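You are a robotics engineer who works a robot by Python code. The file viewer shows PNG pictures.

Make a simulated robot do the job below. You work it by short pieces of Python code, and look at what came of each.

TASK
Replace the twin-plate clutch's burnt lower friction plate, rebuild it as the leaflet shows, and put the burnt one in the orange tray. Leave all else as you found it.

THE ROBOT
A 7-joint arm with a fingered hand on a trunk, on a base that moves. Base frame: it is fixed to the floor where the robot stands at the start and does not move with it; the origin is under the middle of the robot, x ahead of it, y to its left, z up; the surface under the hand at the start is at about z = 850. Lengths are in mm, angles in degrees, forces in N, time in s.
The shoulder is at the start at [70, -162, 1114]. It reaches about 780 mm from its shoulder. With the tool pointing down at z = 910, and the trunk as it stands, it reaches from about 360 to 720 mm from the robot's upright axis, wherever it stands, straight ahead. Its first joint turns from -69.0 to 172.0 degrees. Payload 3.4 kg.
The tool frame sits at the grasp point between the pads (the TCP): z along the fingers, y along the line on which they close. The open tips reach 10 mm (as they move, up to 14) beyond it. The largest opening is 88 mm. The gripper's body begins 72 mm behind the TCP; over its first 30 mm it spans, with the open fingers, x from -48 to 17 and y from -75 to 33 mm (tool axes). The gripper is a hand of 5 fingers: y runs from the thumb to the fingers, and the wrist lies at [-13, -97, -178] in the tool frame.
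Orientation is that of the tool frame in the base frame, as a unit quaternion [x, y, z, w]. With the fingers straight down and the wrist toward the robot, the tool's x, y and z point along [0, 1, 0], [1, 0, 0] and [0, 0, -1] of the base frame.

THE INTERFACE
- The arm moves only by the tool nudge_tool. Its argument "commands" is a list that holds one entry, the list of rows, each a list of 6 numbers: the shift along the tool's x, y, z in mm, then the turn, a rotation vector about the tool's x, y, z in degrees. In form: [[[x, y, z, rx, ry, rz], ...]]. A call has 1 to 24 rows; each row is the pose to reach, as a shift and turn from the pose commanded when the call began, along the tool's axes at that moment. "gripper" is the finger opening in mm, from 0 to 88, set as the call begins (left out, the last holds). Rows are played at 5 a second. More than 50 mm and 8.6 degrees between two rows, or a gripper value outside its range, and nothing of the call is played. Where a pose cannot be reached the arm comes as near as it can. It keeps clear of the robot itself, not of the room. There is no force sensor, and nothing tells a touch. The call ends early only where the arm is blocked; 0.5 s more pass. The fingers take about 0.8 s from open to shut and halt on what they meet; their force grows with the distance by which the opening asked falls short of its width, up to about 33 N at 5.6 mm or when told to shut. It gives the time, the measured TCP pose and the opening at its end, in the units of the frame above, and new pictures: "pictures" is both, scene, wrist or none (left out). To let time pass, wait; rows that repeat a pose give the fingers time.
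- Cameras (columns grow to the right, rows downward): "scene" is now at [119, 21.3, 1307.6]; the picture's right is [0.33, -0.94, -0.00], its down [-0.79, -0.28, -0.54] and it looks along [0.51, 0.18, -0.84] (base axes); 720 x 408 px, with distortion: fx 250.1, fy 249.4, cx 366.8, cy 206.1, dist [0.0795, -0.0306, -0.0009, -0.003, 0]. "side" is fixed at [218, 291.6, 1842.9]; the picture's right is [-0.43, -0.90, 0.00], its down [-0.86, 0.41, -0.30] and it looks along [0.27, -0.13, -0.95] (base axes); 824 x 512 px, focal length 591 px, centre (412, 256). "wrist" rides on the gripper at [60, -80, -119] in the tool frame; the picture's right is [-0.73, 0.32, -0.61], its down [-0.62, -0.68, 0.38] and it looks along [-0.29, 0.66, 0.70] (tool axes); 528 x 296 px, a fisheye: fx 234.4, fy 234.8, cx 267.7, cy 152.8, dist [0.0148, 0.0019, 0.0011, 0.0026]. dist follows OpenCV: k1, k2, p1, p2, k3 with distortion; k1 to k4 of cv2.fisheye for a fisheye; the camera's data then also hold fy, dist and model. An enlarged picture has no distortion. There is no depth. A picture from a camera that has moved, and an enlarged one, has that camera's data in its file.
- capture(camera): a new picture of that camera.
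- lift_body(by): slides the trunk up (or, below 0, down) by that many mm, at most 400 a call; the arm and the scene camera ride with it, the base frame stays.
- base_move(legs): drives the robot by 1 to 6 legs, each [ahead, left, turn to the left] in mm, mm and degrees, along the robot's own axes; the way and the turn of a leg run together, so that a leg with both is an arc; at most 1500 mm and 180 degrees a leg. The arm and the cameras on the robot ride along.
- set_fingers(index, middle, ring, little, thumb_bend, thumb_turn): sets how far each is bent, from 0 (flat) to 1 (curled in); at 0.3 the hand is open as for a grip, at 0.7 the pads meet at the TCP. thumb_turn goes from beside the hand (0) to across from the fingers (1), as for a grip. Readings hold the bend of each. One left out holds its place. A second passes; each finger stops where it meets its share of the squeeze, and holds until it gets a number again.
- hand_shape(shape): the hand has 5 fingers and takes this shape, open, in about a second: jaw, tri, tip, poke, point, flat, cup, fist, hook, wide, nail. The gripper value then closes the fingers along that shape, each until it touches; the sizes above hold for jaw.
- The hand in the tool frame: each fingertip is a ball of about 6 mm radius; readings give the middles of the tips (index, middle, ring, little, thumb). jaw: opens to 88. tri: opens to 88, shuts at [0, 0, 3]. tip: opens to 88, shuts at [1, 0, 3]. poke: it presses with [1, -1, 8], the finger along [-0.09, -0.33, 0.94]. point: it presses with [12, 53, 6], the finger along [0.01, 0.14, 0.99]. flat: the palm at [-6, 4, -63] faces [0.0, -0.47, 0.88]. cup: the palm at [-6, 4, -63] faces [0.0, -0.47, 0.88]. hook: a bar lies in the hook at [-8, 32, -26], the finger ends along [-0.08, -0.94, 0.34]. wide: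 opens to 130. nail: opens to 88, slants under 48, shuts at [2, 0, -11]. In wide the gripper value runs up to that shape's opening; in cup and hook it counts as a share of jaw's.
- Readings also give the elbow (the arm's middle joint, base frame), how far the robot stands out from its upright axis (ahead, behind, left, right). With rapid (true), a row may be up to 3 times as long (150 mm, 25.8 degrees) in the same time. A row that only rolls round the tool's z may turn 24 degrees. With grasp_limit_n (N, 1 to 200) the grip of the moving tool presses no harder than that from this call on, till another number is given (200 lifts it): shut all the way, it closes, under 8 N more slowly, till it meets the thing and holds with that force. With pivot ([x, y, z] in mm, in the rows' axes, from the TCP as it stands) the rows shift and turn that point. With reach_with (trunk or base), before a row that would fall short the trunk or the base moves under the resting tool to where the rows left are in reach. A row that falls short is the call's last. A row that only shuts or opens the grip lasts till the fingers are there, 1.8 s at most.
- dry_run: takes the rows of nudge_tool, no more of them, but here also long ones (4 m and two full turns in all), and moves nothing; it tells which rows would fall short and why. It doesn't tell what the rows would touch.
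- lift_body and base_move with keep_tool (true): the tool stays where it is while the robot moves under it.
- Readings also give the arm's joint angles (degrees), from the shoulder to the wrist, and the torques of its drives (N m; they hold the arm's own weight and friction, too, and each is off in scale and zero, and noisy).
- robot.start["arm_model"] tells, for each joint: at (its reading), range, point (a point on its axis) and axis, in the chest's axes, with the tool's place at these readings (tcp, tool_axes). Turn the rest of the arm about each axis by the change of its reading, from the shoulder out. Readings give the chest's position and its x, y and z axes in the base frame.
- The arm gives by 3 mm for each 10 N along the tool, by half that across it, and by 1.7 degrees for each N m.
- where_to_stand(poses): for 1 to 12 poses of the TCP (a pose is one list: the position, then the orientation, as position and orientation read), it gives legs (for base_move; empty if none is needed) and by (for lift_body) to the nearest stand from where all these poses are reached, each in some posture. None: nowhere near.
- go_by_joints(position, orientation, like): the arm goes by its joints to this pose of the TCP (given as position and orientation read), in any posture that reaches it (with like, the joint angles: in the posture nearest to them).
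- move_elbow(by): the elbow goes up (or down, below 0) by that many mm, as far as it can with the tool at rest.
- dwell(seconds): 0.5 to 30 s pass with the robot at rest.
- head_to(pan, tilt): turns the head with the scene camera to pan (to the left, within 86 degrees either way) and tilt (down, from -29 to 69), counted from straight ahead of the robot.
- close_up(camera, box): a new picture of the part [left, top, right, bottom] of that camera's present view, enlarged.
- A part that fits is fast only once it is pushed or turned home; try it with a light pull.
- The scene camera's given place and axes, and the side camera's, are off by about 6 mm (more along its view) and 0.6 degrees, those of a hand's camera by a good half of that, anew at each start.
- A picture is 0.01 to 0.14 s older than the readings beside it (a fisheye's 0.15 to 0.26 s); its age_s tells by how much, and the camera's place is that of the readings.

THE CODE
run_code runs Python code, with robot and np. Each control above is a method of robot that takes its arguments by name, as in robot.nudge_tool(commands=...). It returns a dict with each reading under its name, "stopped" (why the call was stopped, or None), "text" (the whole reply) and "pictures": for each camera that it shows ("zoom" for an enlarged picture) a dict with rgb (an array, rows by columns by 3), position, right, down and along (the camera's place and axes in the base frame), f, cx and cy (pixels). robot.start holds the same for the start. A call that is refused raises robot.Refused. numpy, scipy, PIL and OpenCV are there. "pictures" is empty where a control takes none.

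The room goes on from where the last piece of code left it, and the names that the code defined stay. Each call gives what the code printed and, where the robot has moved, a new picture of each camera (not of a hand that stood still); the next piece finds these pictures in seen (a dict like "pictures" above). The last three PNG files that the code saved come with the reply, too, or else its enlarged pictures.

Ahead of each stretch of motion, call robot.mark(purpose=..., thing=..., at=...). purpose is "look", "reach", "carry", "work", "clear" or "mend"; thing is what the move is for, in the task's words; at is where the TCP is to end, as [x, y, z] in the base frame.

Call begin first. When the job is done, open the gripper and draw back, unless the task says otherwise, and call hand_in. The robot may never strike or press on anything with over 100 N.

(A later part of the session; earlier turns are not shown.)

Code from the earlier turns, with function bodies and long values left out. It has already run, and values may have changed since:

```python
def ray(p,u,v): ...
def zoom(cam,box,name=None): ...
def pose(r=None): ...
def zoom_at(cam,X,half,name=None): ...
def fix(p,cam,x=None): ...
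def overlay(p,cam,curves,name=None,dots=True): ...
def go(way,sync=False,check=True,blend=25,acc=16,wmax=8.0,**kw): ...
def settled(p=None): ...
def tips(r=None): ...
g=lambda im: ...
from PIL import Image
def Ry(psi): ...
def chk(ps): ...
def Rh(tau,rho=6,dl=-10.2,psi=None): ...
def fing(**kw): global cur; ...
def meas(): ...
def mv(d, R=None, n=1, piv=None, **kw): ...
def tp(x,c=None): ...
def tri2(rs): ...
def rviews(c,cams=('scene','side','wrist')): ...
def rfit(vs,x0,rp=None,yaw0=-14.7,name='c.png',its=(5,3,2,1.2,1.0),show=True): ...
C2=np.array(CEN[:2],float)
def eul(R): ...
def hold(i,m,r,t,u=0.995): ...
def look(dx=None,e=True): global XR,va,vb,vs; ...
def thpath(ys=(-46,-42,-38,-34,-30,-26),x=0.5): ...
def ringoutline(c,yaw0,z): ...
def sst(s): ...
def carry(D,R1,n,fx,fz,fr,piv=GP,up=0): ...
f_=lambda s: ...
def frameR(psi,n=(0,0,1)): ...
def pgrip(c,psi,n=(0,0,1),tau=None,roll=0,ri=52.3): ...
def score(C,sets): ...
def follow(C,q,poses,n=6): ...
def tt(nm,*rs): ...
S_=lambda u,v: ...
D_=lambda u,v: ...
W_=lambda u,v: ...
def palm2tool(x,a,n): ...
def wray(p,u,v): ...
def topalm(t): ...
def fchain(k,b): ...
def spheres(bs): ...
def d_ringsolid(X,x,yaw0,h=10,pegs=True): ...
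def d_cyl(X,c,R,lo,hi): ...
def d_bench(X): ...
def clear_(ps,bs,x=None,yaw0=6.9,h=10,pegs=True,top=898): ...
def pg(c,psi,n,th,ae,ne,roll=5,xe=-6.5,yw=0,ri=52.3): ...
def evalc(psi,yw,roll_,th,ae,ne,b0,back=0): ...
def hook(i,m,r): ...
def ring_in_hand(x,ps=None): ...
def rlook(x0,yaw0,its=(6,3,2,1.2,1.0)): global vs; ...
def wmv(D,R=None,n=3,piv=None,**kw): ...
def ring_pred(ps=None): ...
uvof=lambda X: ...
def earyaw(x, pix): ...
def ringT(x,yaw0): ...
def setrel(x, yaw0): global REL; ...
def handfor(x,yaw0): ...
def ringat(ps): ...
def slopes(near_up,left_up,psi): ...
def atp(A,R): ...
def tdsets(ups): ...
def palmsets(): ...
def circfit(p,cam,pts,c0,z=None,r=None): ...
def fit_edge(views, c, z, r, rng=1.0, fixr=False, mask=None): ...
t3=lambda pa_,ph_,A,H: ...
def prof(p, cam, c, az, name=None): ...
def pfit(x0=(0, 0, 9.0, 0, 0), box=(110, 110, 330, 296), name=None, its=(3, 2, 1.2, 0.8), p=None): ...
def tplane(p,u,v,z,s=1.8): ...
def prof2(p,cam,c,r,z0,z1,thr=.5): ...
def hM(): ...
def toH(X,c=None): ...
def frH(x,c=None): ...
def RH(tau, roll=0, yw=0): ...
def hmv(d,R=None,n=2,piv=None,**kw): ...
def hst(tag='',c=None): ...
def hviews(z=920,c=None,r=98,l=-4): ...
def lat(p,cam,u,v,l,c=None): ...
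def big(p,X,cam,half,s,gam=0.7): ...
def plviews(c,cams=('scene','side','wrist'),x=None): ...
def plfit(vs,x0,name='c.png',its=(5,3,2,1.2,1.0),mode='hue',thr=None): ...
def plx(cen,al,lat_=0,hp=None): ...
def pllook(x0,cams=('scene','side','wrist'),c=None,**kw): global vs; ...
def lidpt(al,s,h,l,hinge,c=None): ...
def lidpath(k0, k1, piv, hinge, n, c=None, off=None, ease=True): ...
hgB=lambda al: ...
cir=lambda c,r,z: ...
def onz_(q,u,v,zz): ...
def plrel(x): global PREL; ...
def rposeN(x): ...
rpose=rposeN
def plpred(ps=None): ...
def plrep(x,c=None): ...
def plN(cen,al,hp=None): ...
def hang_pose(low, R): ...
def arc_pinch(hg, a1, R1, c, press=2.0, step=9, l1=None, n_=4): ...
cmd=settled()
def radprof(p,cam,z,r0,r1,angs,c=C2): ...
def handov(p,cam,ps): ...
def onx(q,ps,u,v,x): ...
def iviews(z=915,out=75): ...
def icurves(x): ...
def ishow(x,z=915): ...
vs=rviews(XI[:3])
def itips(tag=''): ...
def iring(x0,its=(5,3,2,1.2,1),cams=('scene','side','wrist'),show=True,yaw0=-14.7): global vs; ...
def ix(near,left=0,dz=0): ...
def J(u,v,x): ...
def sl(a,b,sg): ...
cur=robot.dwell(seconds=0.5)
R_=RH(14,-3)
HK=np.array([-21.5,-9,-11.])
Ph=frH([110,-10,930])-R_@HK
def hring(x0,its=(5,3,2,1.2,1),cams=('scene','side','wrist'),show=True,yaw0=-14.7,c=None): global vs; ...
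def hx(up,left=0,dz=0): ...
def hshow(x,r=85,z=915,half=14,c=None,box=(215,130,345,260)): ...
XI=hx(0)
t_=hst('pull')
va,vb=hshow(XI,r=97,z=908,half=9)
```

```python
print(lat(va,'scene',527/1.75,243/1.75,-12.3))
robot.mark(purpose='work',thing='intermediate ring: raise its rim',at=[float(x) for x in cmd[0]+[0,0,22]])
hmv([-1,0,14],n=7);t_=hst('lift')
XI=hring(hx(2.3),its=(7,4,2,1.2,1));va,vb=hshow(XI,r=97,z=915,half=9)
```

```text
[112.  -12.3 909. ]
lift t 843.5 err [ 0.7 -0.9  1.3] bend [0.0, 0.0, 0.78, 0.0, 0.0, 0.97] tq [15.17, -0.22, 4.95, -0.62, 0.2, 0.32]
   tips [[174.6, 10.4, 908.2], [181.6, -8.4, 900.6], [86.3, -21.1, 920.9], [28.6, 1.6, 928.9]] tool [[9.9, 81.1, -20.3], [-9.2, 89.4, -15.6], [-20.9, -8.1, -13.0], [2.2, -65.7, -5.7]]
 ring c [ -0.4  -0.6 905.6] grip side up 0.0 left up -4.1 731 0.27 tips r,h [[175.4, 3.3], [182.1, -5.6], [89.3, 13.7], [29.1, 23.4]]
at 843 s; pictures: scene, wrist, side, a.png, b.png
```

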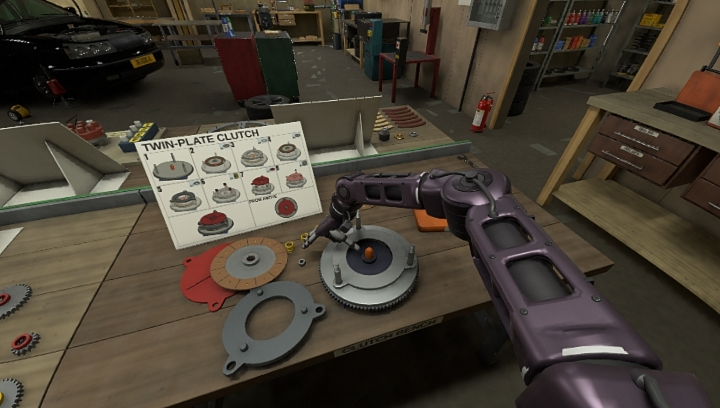

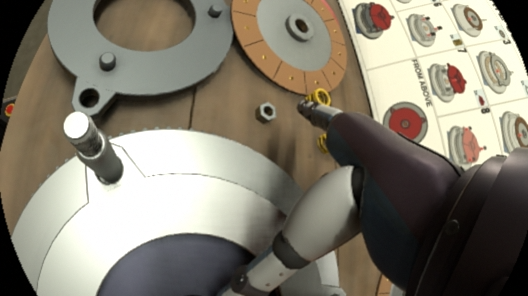

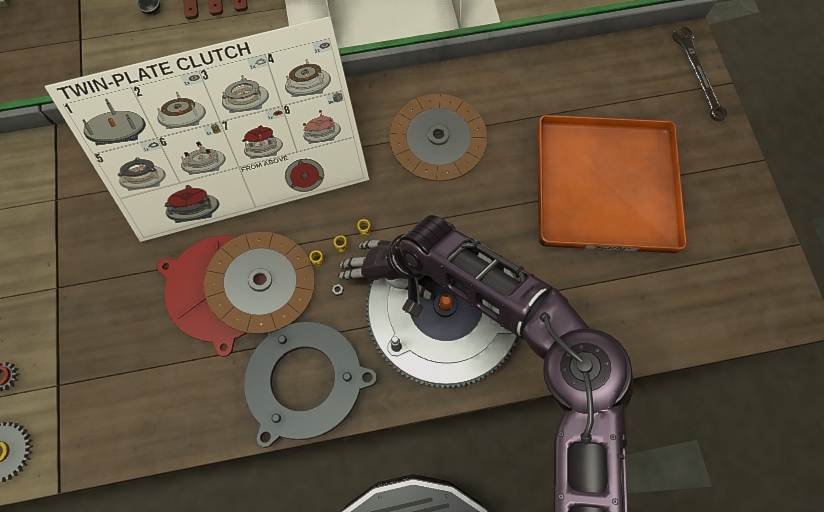

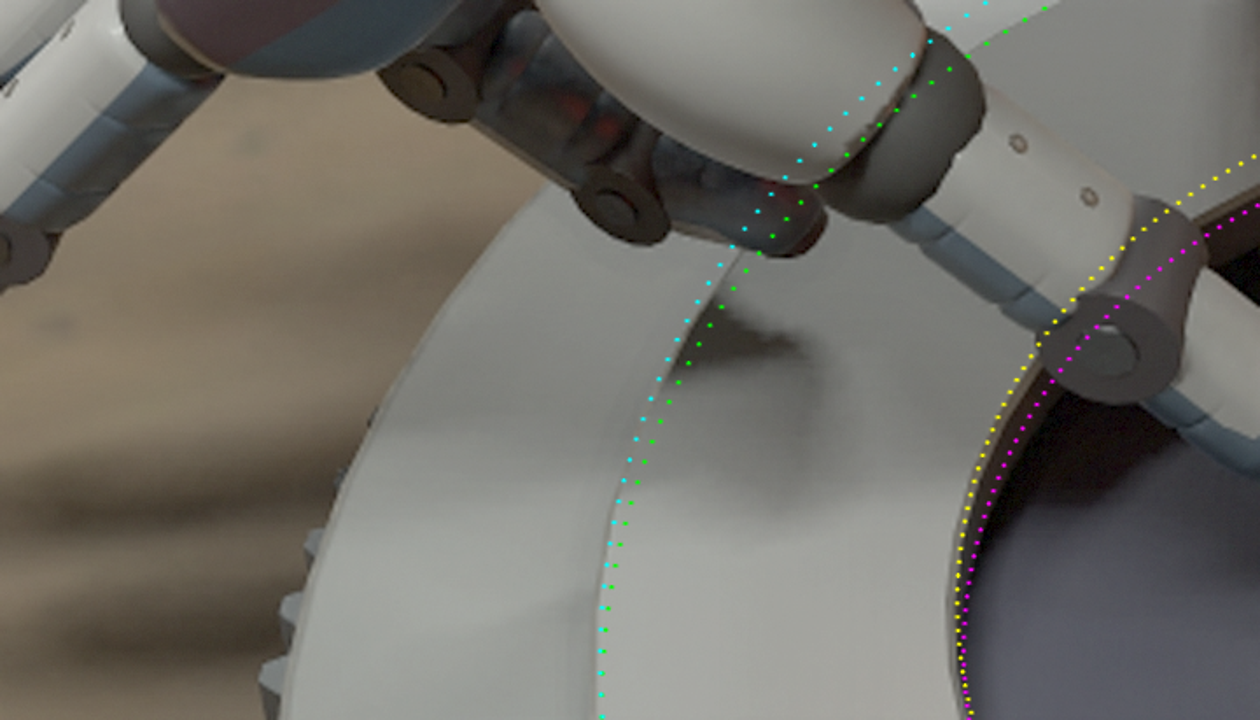

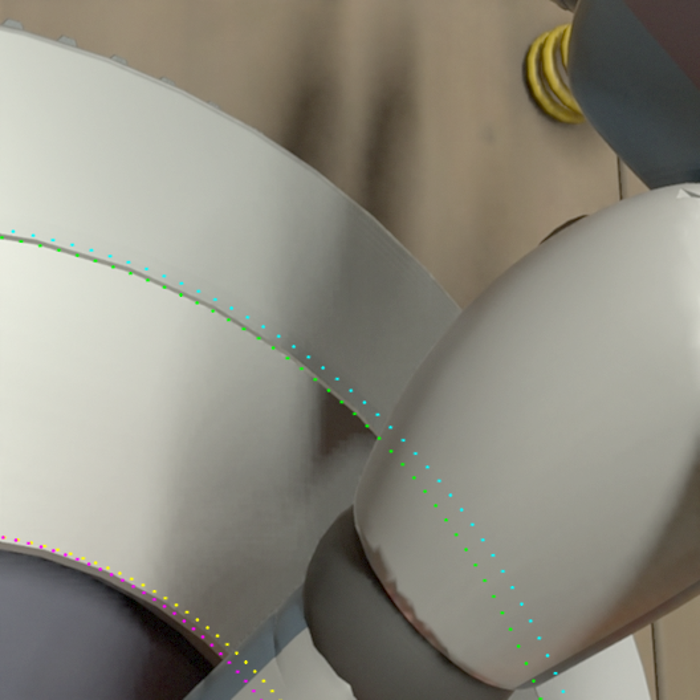

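```python
tp_=tips();ims=[]
for k,cam,hf in((2,'scene',75),(4,'scene',75),(0,'scene',60),(1,'scene',60)):
    p=zoom_at(cam,tp_[k],6);ims.append(big(p,tp_[k],cam,hf,600,0.5));print(p['f'],p['f']/np.linalg.norm(tp_[k]-p['position']))
Image.fromarray(np.vstack([np.hstack(ims[:2]),np.hstack(ims[2:])])).save('a.png')
pm,Rm=meas();print(((tp_[2]-p['position'])/np.linalg.norm(tp_[2]-p['position']))@Rm)
print([k for k in robot.start['arm_model']])
```

```text
3838.9 5.543953588350554
3838.9 5.821623628289235
3838.9 5.396508000123023
3838.9 5.257657985328218
[-0.66  0.42  0.62]
['at', 'range', 'point', 'axis', 'slides', 'tcp', 'tool_axes']
at 843 s; pictures: a.png
```

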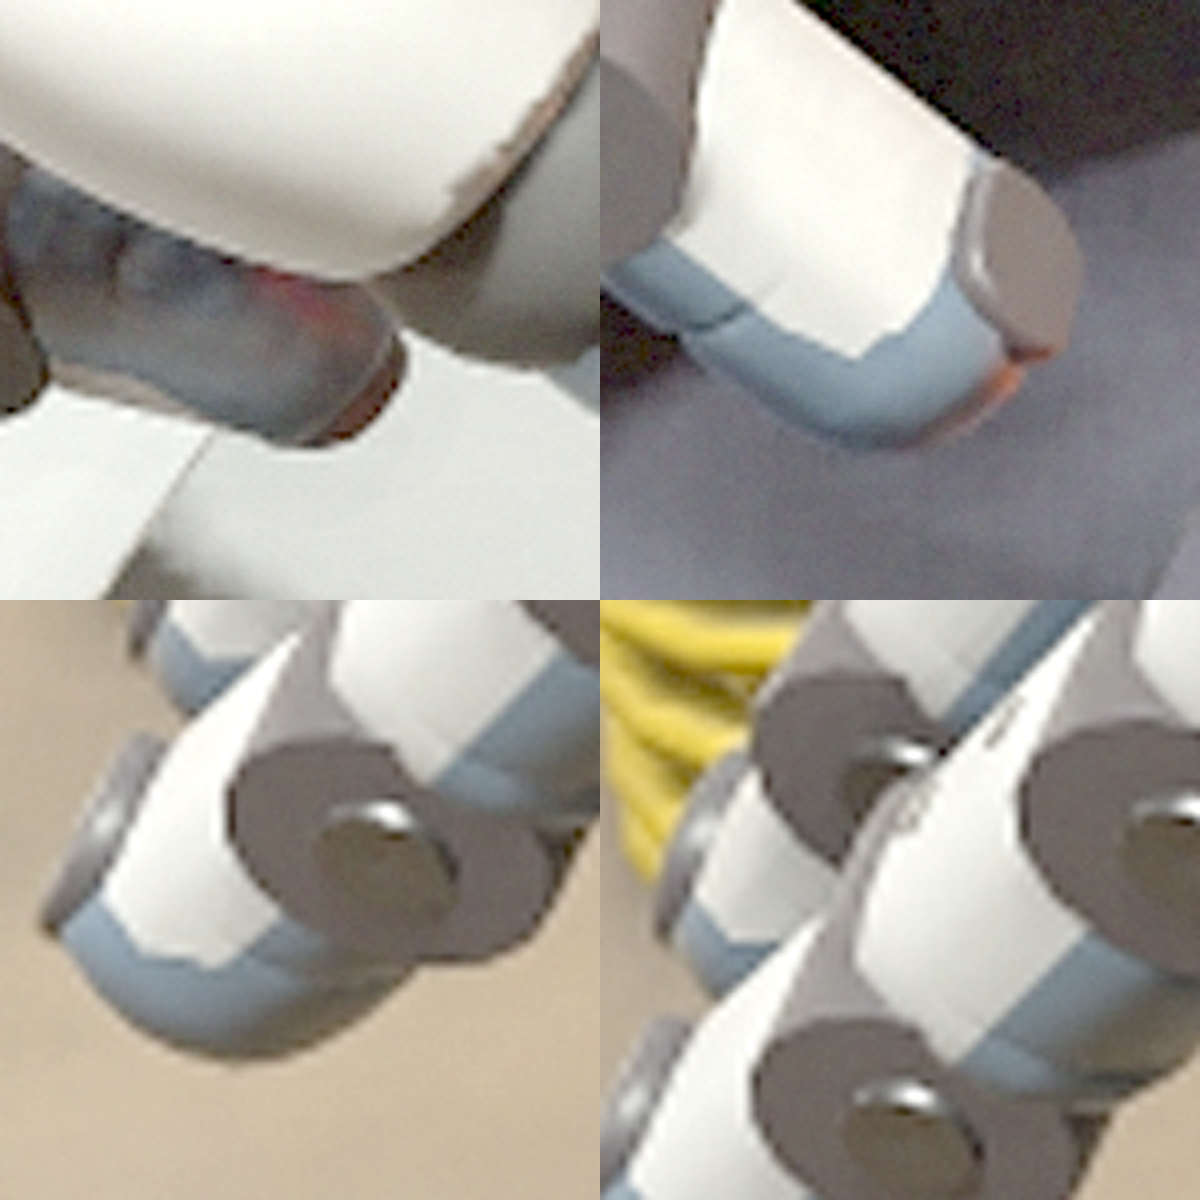

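```python
R_=RH(4.5,0,3);FT=np.array([-2,13,4.]);Pp=frH([99,0,905.2])-R_@FT
robot.mark(purpose='mend',thing='intermediate ring: pinch its far-left side',at=[float(x) for x in Pp])
ok=go([(cmd[0]+[0,0,14],RH(11,-2),10,8),(Pp+[0,0,22],R_,10)],grasp_limit_n=24)
fing(index=0.57,middle=0.57,ring=0.0,little=0.0,thumb_bend=0.40,thumb_turn=1.0)
cur=robot.dwell(seconds=0.7);t_=hst('hover')
pm,Rm=meas();m_=toH(pm+Rm@FT);hmv([99-m_[0],-m_[1],909.5-m_[2]],n=4);t_=hst('near')
pm,Rm=meas();m_=toH(pm+Rm@FT);hmv([(99-m_[0])*.5,-m_[1]*.5,904.6-m_[2]],n=2);t_=hst('down')
XI=hx(0);va,vb=hshow(XI,r=80,z=910,half=11)
```

```text
t 844.7 tcp [453.77 212.21 933.41] yaw 48.1 tilt [-3.05 -3.7 ] err [-0.43  0.54  1.2 ] (end [-0.5   0.32  2.09] ) gap 134.5 q [89.5, 33.0, -109.1, 74.9, 110.6, -41.7, -29.5] tq [13.43, -0.94, 5.8, -0.96, 0.3, 0.27, -0.06]
846.1 bend [0.41, 0.41, 0.37, 0.0, 0.37, 0.98] tips [[6.3, 38.2, 2.5], [-9.9, 34.5, 8.0], [-24.0, 43.2, 1.9], [-0.1, -39.8, 2.5]] None
hover t 846.8 err [-0.2  0.5  1.6] bend [0.55, 0.55, 0.08, 0.0, 0.4, 0.99] tq [14.05, -0.52, 5.55, -0.6, 0.25, 0.34]
   tips [[107.5, 7.5, 928.1], [108.1, -6.1, 928.7], [162.1, -20.5, 940.4], [46.2, -0.4, 934.7]] tool [[4.5, 22.1, 3.9], [-9.1, 22.0, 3.3], [-26.5, 73.9, -12.7], [-0.1, -39.8, 2.5]]
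near t 847.9 err [0.2 0.6 0.1] bend [0.55, 0.56, 0.0, 0.0, 0.44, 0.98] tq [13.79, -0.99, 5.24, -0.57, 0.17, 0.4]
   tips [[108.2, 7.0, 907.3], [108.3, -7.3, 908.8], [172.1, -20.7, 926.8], [46.9, -0.9, 913.9]] tool [[4.5, 22.1, 3.9], [-9.8, 21.3, 2.5], [-26.7, 82.6, -20.7], [-0.1, -39.8, 2.5]]
down t 848.8 err [0.1 0.3 0.2] bend [0.55, 0.56, 0.0, 0.0, 0.44, 0.98] tq [13.29, -0.83, 5.59, -1.07, 0.32, 0.29]
   tips [[107.8, 6.7, 904.1], [107.9, -7.6, 905.6], [171.7, -21.0, 923.7], [46.6, -1.2, 910.6]] tool [[4.5, 22.1, 3.9], [-9.8, 21.3, 2.5], [-26.7, 82.6, -20.7], [-0.1, -39.8, 2.5]]
at 849 s; pictures: scene, wrist, side, a.png, b.png
```

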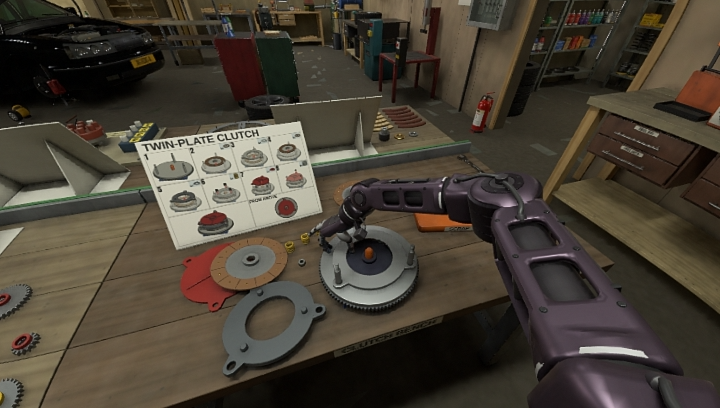

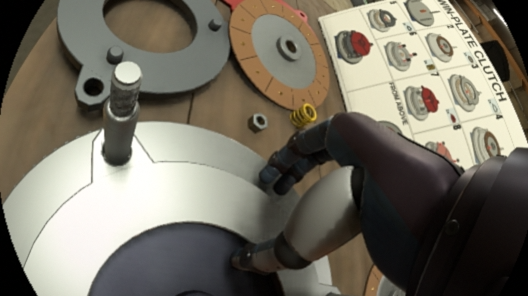

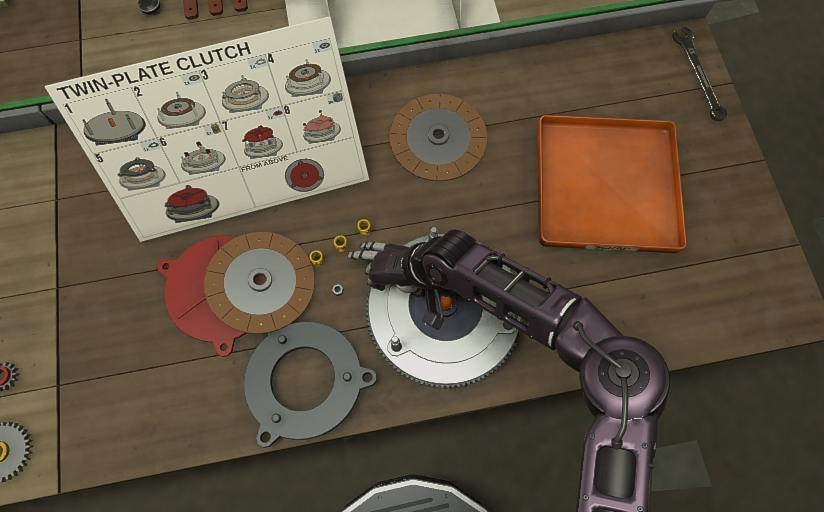

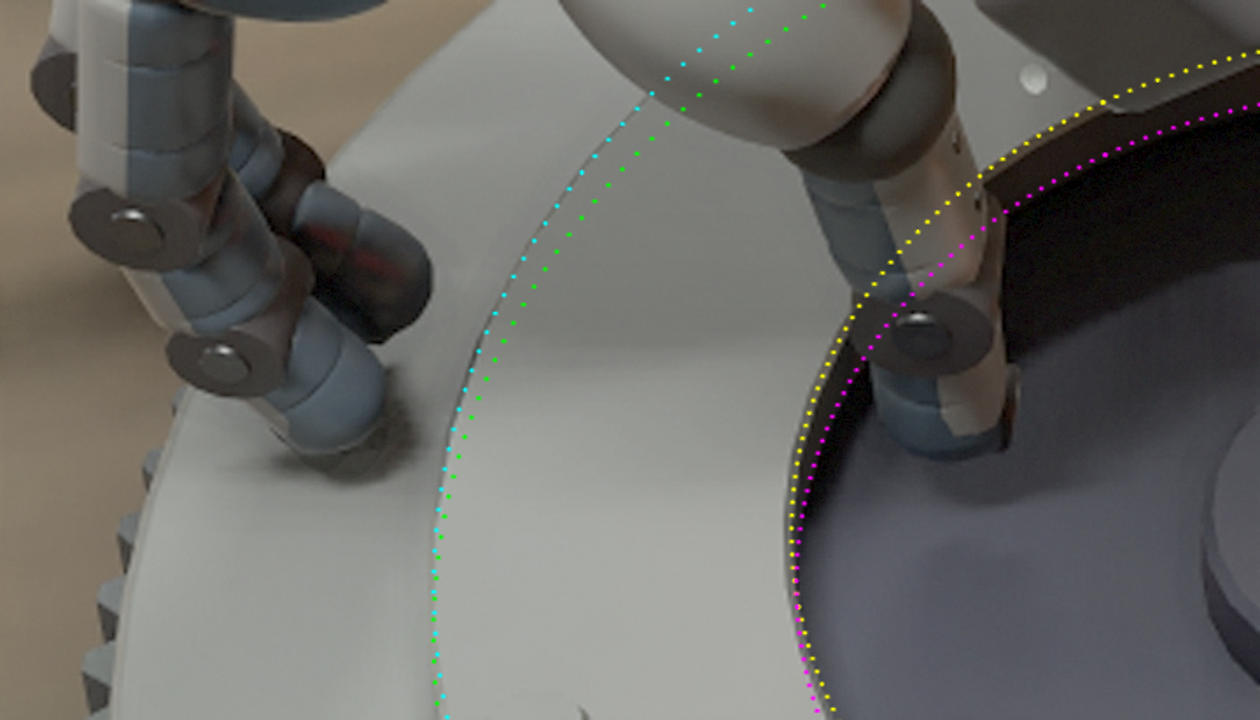

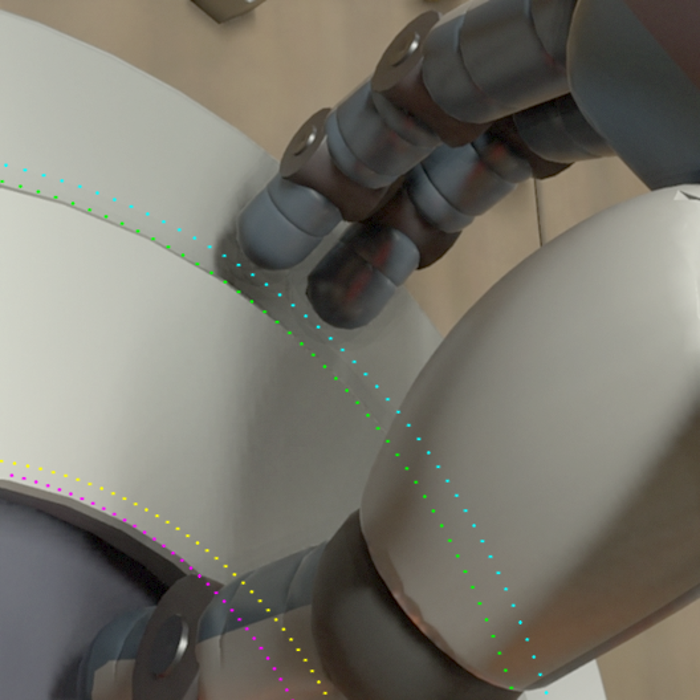

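```python
wv=[('wrist',zoom('wrist',[60,120,340,296]))]
for rr in((94.3,60,),):
    x_,n_,e_=rfit(wv,XI+[-2,-2,-2,0,0],yaw0=-14.7,its=(5,3,2,1.2,1));cc,R=rpose(x_);print(toH(cc),x_[3:],n_,e_)
    pm,Rm=meas();tq=(pm+np.array(cur['fingertips'])@Rm.T-cc)@R;print([[round(float(np.hypot(*t[:2])),1),round(float(t[2]),1)] for t in tq[[0,1,4]]])
print('settled-pose',(settled()[0]-pose()[0])@hM())
# triangulate finger hubs from scene+wrist
qa=fix(va,'scene');qb=fix(vb,'wrist');sb=700/528
for nm,(ua,wa_),(ub,wb_) in(('dip',(224,364),(306,143)),('pip',(130,229),(404,49)),('thumb ip',(921,334),(169,644))):
    X,e=tri2([ray(qa,ua/1.75,wa_/1.75),ray(qb,ub/sb,wb_/sb)]);print(nm,toH(X).round(1),((X-pm)@Rm).round(1),e, 'wrist-only',onx(qb,settled(vb),ub/sb,wb_/sb,{'dip':11.5,'pip':13,'thumb ip':7}[nm])[0])
```

```text
[ -2.41   0.52 899.71] [1.29 0.21] 202 0.11763019327414
[[110.4, 2.4], [110.7, 3.7], [49.2, 10.0]]
settled-pose [-1.25  0.24 -1.58]
dip [116.8  12.4 912.2] [ 9.7 30.7 -5. ] [np.float64(1.03), np.float64(1.03)] wrist-only [11.5 28.1 -8. ]
pip [123.1  14.9 933.3] [ 11.8  35.3 -26.6] [np.float64(1.03), np.float64(1.03)] wrist-only [ 13.   34.3 -27.8]
thumb ip [ 44.5   8.8 933. ] [  9.9 -43.2 -19.7] [np.float64(1.34), np.float64(1.34)] wrist-only [  7.  -42.2 -15.1]
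at 849 s; pictures: c.png
```

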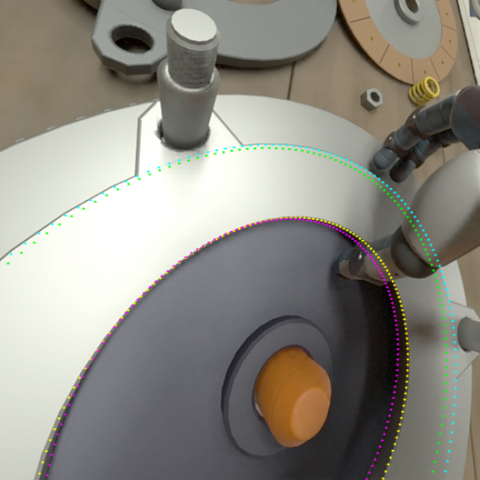

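```python
hmv([-1,0,-1.0],RH(3.2,-3,3),n=2,piv=[-2,21,3]);t_=hst('down')
fing(index=0.75,middle=0.75,thumb_bend=0.9,thumb_turn=1.0)
cur=robot.dwell(seconds=0.5);t_=hst('pinch')
def wring(x0,box=(60,120,340,296),its=(5,3,2,1.2,1),c=None,show=True,yaw0=-14.7):
    p=zoom('wrist',list(box));x,n_,e_=rfit([('wrist',p)],x0,yaw0=yaw0,its=its,show=show);cc,R=rpose(x);n=R[:,2]@hM();pm,Rm=settled(p);tq=(pm+np.array(cur['fingertips'])@Rm.T-cc)@R
    print(' wrist: c',toH(cc,c).round(1),'up %.1f left %.1f'%(np.degrees(np.arctan2(-n[0],n[2])),np.degrees(np.arctan2(-n[1],n[2]))),n_,round(e_,2),'tips r,h',[[round(float(np.hypot(*t[:2])),1),round(float(t[2]),1)] for t in tq[[0,1,2,4]]]);return x
XW=wring(x_);va,vb=hshow(XI,r=80,z=910,half=11)
```

```text
down t 849.6 err [ 1.   0.9 -0.1] bend [0.55, 0.56, 0.0, 0.0, 0.44, 0.98] tq [13.92, -0.82, 5.58, -0.59, 0.3, 0.32]
   tips [[107.8, 7.4, 903.2], [107.9, -6.9, 903.9], [171.2, -21.3, 923.1], [46.4, -0.8, 907.5]] tool [[4.5, 22.1, 3.9], [-9.8, 21.3, 2.5], [-26.7, 82.6, -20.7], [-0.1, -39.8, 2.5]]
850.5 bend [0.64, 0.65, 0.0, 0.0, 0.57, 1.0] tips [[5.5, 14.1, 3.0], [-9.3, 13.4, 1.8], [-26.7, 82.6, -20.7], [-2.5, -26.7, 3.0]] None
pinch t 851.0 err [-1.4  0.6  0.2] bend [0.64, 0.65, 0.0, 0.0, 0.57, 1.0] tq [15.44, -1.48, 6.49, -0.21, 0.31, 1.15]
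   tips [[97.5, 7.5, 904.9], [97.5, -7.3, 905.3], [168.7, -22.3, 923.0], [57.2, -2.5, 906.7]] tool [[5.5, 14.1, 3.0], [-9.3, 13.4, 1.8], [-26.7, 82.6, -20.7], [-2.5, -26.7, 3.0]]
 wrist: c [ -0.7  -0.1 903.4] up 0.8 left -0.6 208 0.09 tips r,h [[98.9, 0.7], [99.0, 1.0], [171.6, 17.6], [58.4, 3.0]]
at 851 s; pictures: scene, wrist, side, c.png, a.png, b.png
```

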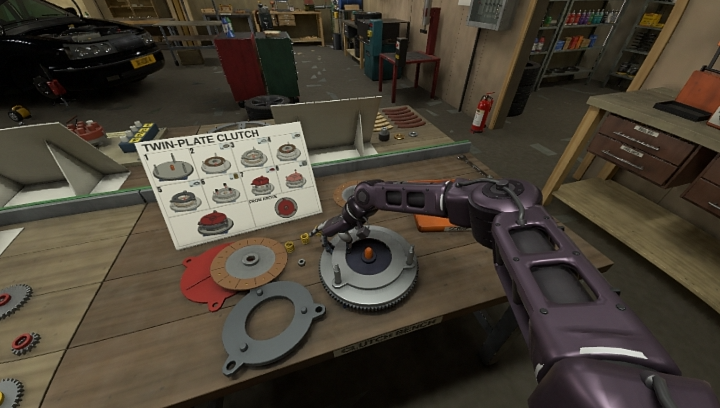

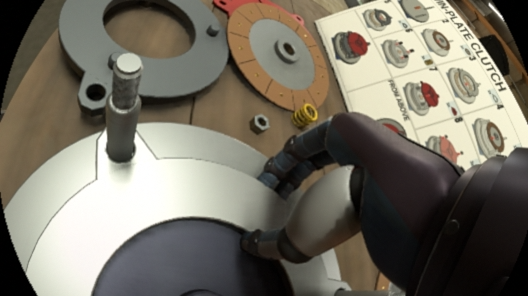

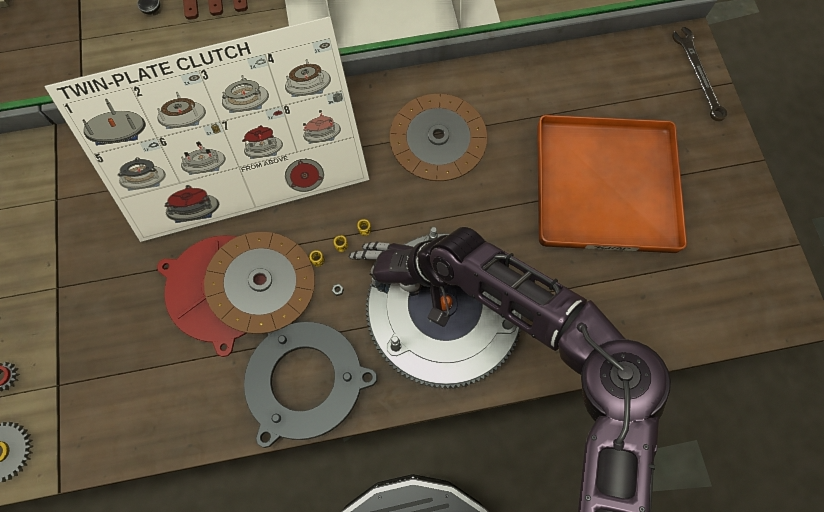

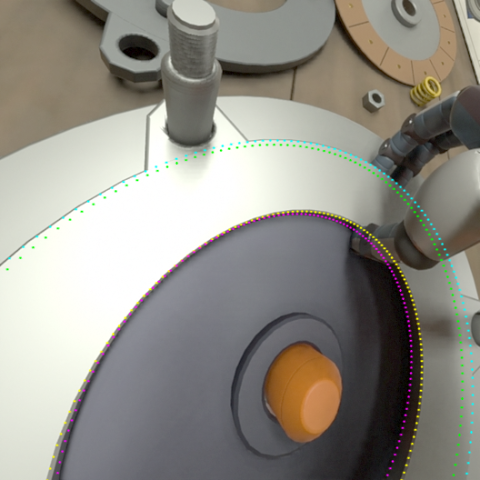

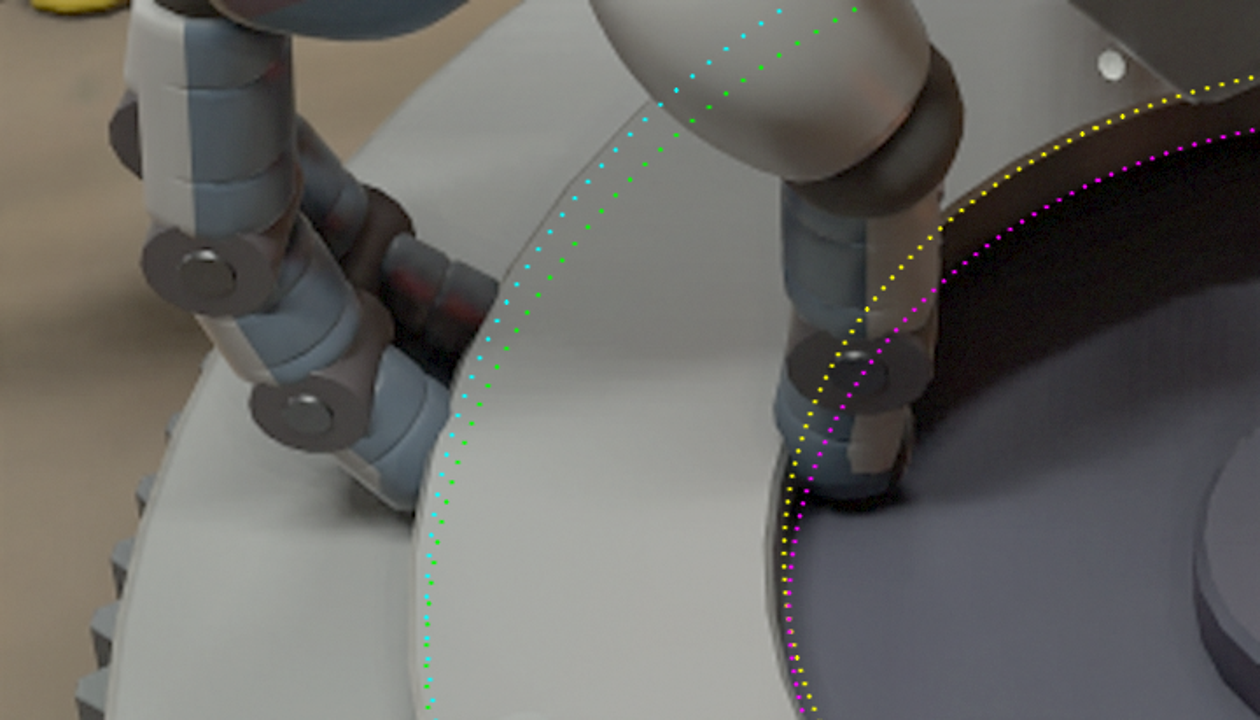

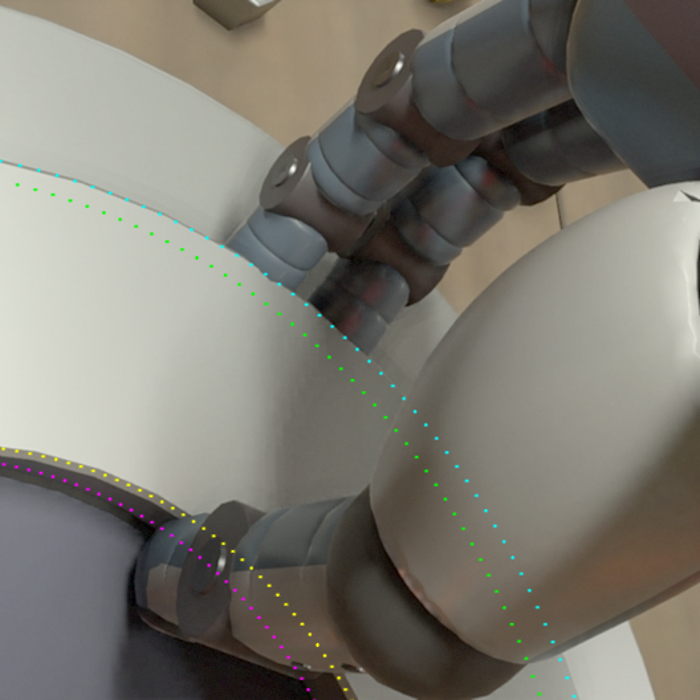

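```python
hp_=lambda x,c=None: cmd[1].T@(frH(x,c)-cmd[0])
robot.mark(purpose='work',thing='intermediate ring: raise its side and hook the thumb under its inner edge',at=[float(x) for x in cmd[0]+hM()@[-20,0,5]])
hmv([-1.5,0,2.5],RH(1.0,-3,3),n=5,piv=hp_([-91,0,903.5]));t_=hst('half')
XW=wring(hx(2.0),its=(7,4,2,1.2,1));XI=hring(hx(2.0),cams=('scene','side'),its=(6,4,2,1.2,1),show=False);va,vb=hshow(XI,r=80,z=914,half=11)
```

```text
half t 852.2 err [-0.7  1.  -3.4] bend [0.63, 0.64, 0.0, 0.0, 0.6, 1.0] tq [18.23, -0.71, 8.64, -1.07, 0.38, 1.16]
   tips [[96.5, 7.5, 911.0], [96.3, -6.9, 911.9], [166.9, -22.7, 931.5], [57.0, -2.8, 911.5]] tool [[5.5, 14.1, 3.0], [-8.8, 13.2, 1.3], [-26.7, 82.6, -20.7], [-2.9, -25.8, 2.8]]
 wrist: c [ -1.2   0.6 904.5] up 2.6 left -0.5 219 0.07 tips r,h [[98.2, 1.9], [98.1, 2.7], [170.8, 19.0], [58.6, 4.1]]
 ring c [  1.3  -0.  905.7] grip side up 1.9 left up -0.2 750 0.16 tips r,h [[95.6, 2.2], [95.4, 3.0], [167.9, 20.3], [56.0, 3.9]]
at 852 s; pictures: scene, wrist, side, c.png, a.png, b.png
```

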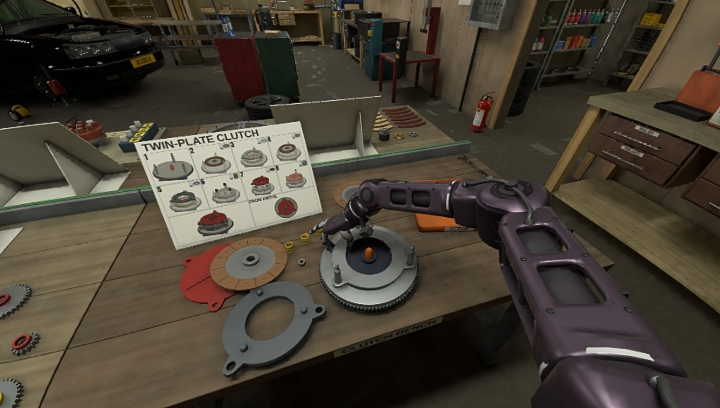

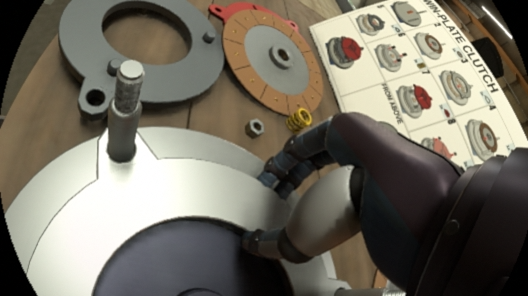

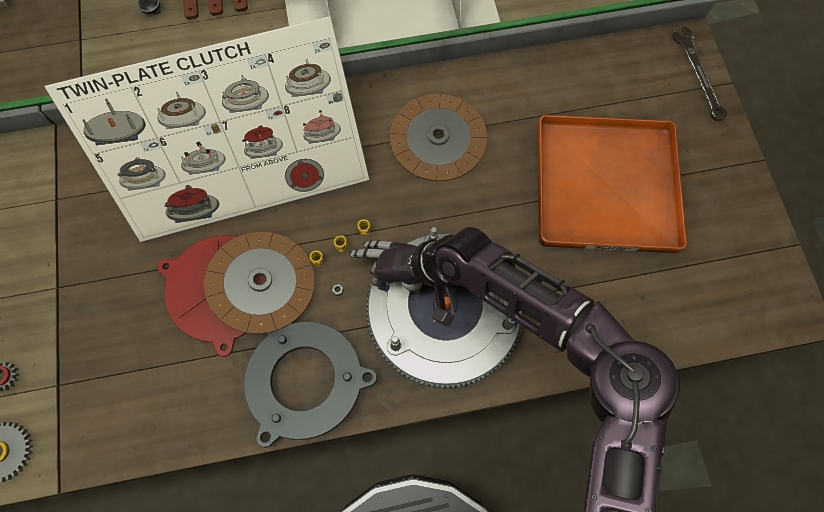

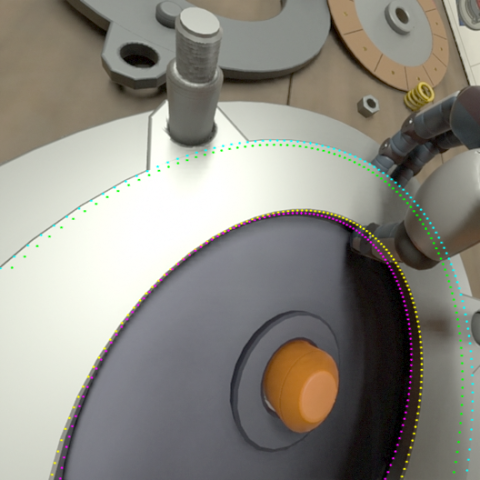

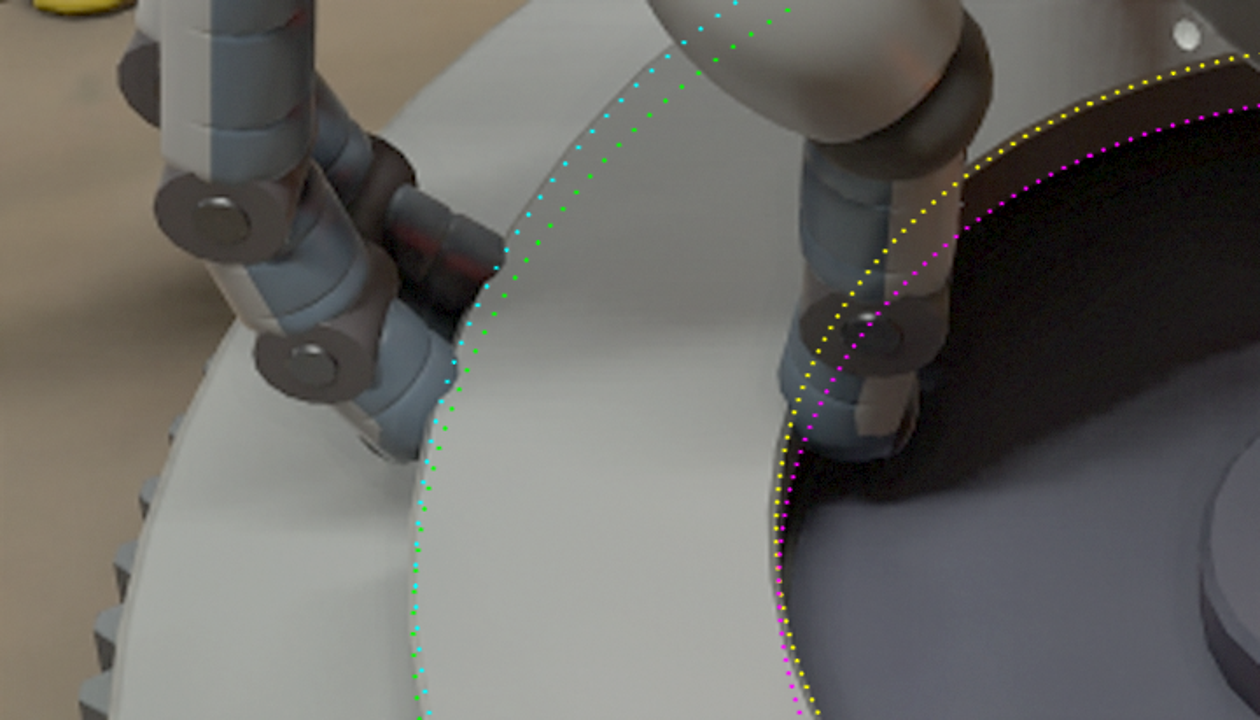

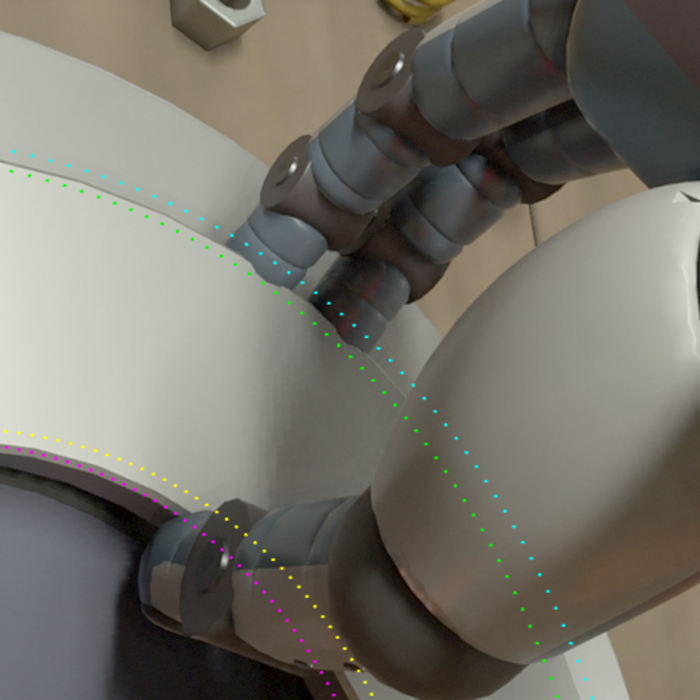

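```python
import inspect
print(cur['text'])
a=robot.capture(camera='scene')['pictures']['scene'];Image.fromarray(a['rgb']).resize((1440,816),Image.BICUBIC).save('a.png')
a=robot.capture(camera='wrist')['pictures']['wrist'];Image.fromarray(a['rgb']).resize((1056,592),Image.BICUBIC).save('b.png')
a=robot.capture(camera='side')['pictures']['side'];Image.fromarray(a['rgb']).resize((1236,768),Image.BICUBIC).save('c.png')
```

```text
time: 852.2
position: [451.9, 208.9, 914.1]
orientation: [0.361, 0.932, 0.001, -0.03]
finger_gap: 26.3
shape: fingers
bend: [0.63, 0.64, 0.0, 0.0, 0.6, 1.0]
fingertips: [[5.5, 14.1, 3.0], [-8.8, 13.2, 1.3], [-26.7, 82.6, -20.7], [-45.8, 64.8, -30.5], [-2.9, -25.8, 2.8]]
joint angles: [83.6, 34.6, -104.1, 72.0, 114.6, -41.3, -36.2]
joint torques: [18.23, -0.71, 8.64, -1.07, 0.38, 1.16, -0.22]
elbow: [168.3, 51.2, 1175.9]
joints allow a turn about the tool's z of: [10.0, -40.0]
trunk travel left (down, up): [-699.0, 241.0]
robot x, y, heading: [-89.9, 434.1, -13.5]
stands out: [658.0, 261.0, 261.0, 388.0]
chest position: [-86.0, 431.1, 1214.0]
chest axes: [[0.9729, -0.2314, -0.0016], [0.2314, 0.9729, 0.002], [0.0011, -0.0023, 1.0]]
head pan, tilt: [-18.0, 40.0]
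at 852 s; pictures: a.png, b.png, c.png
```

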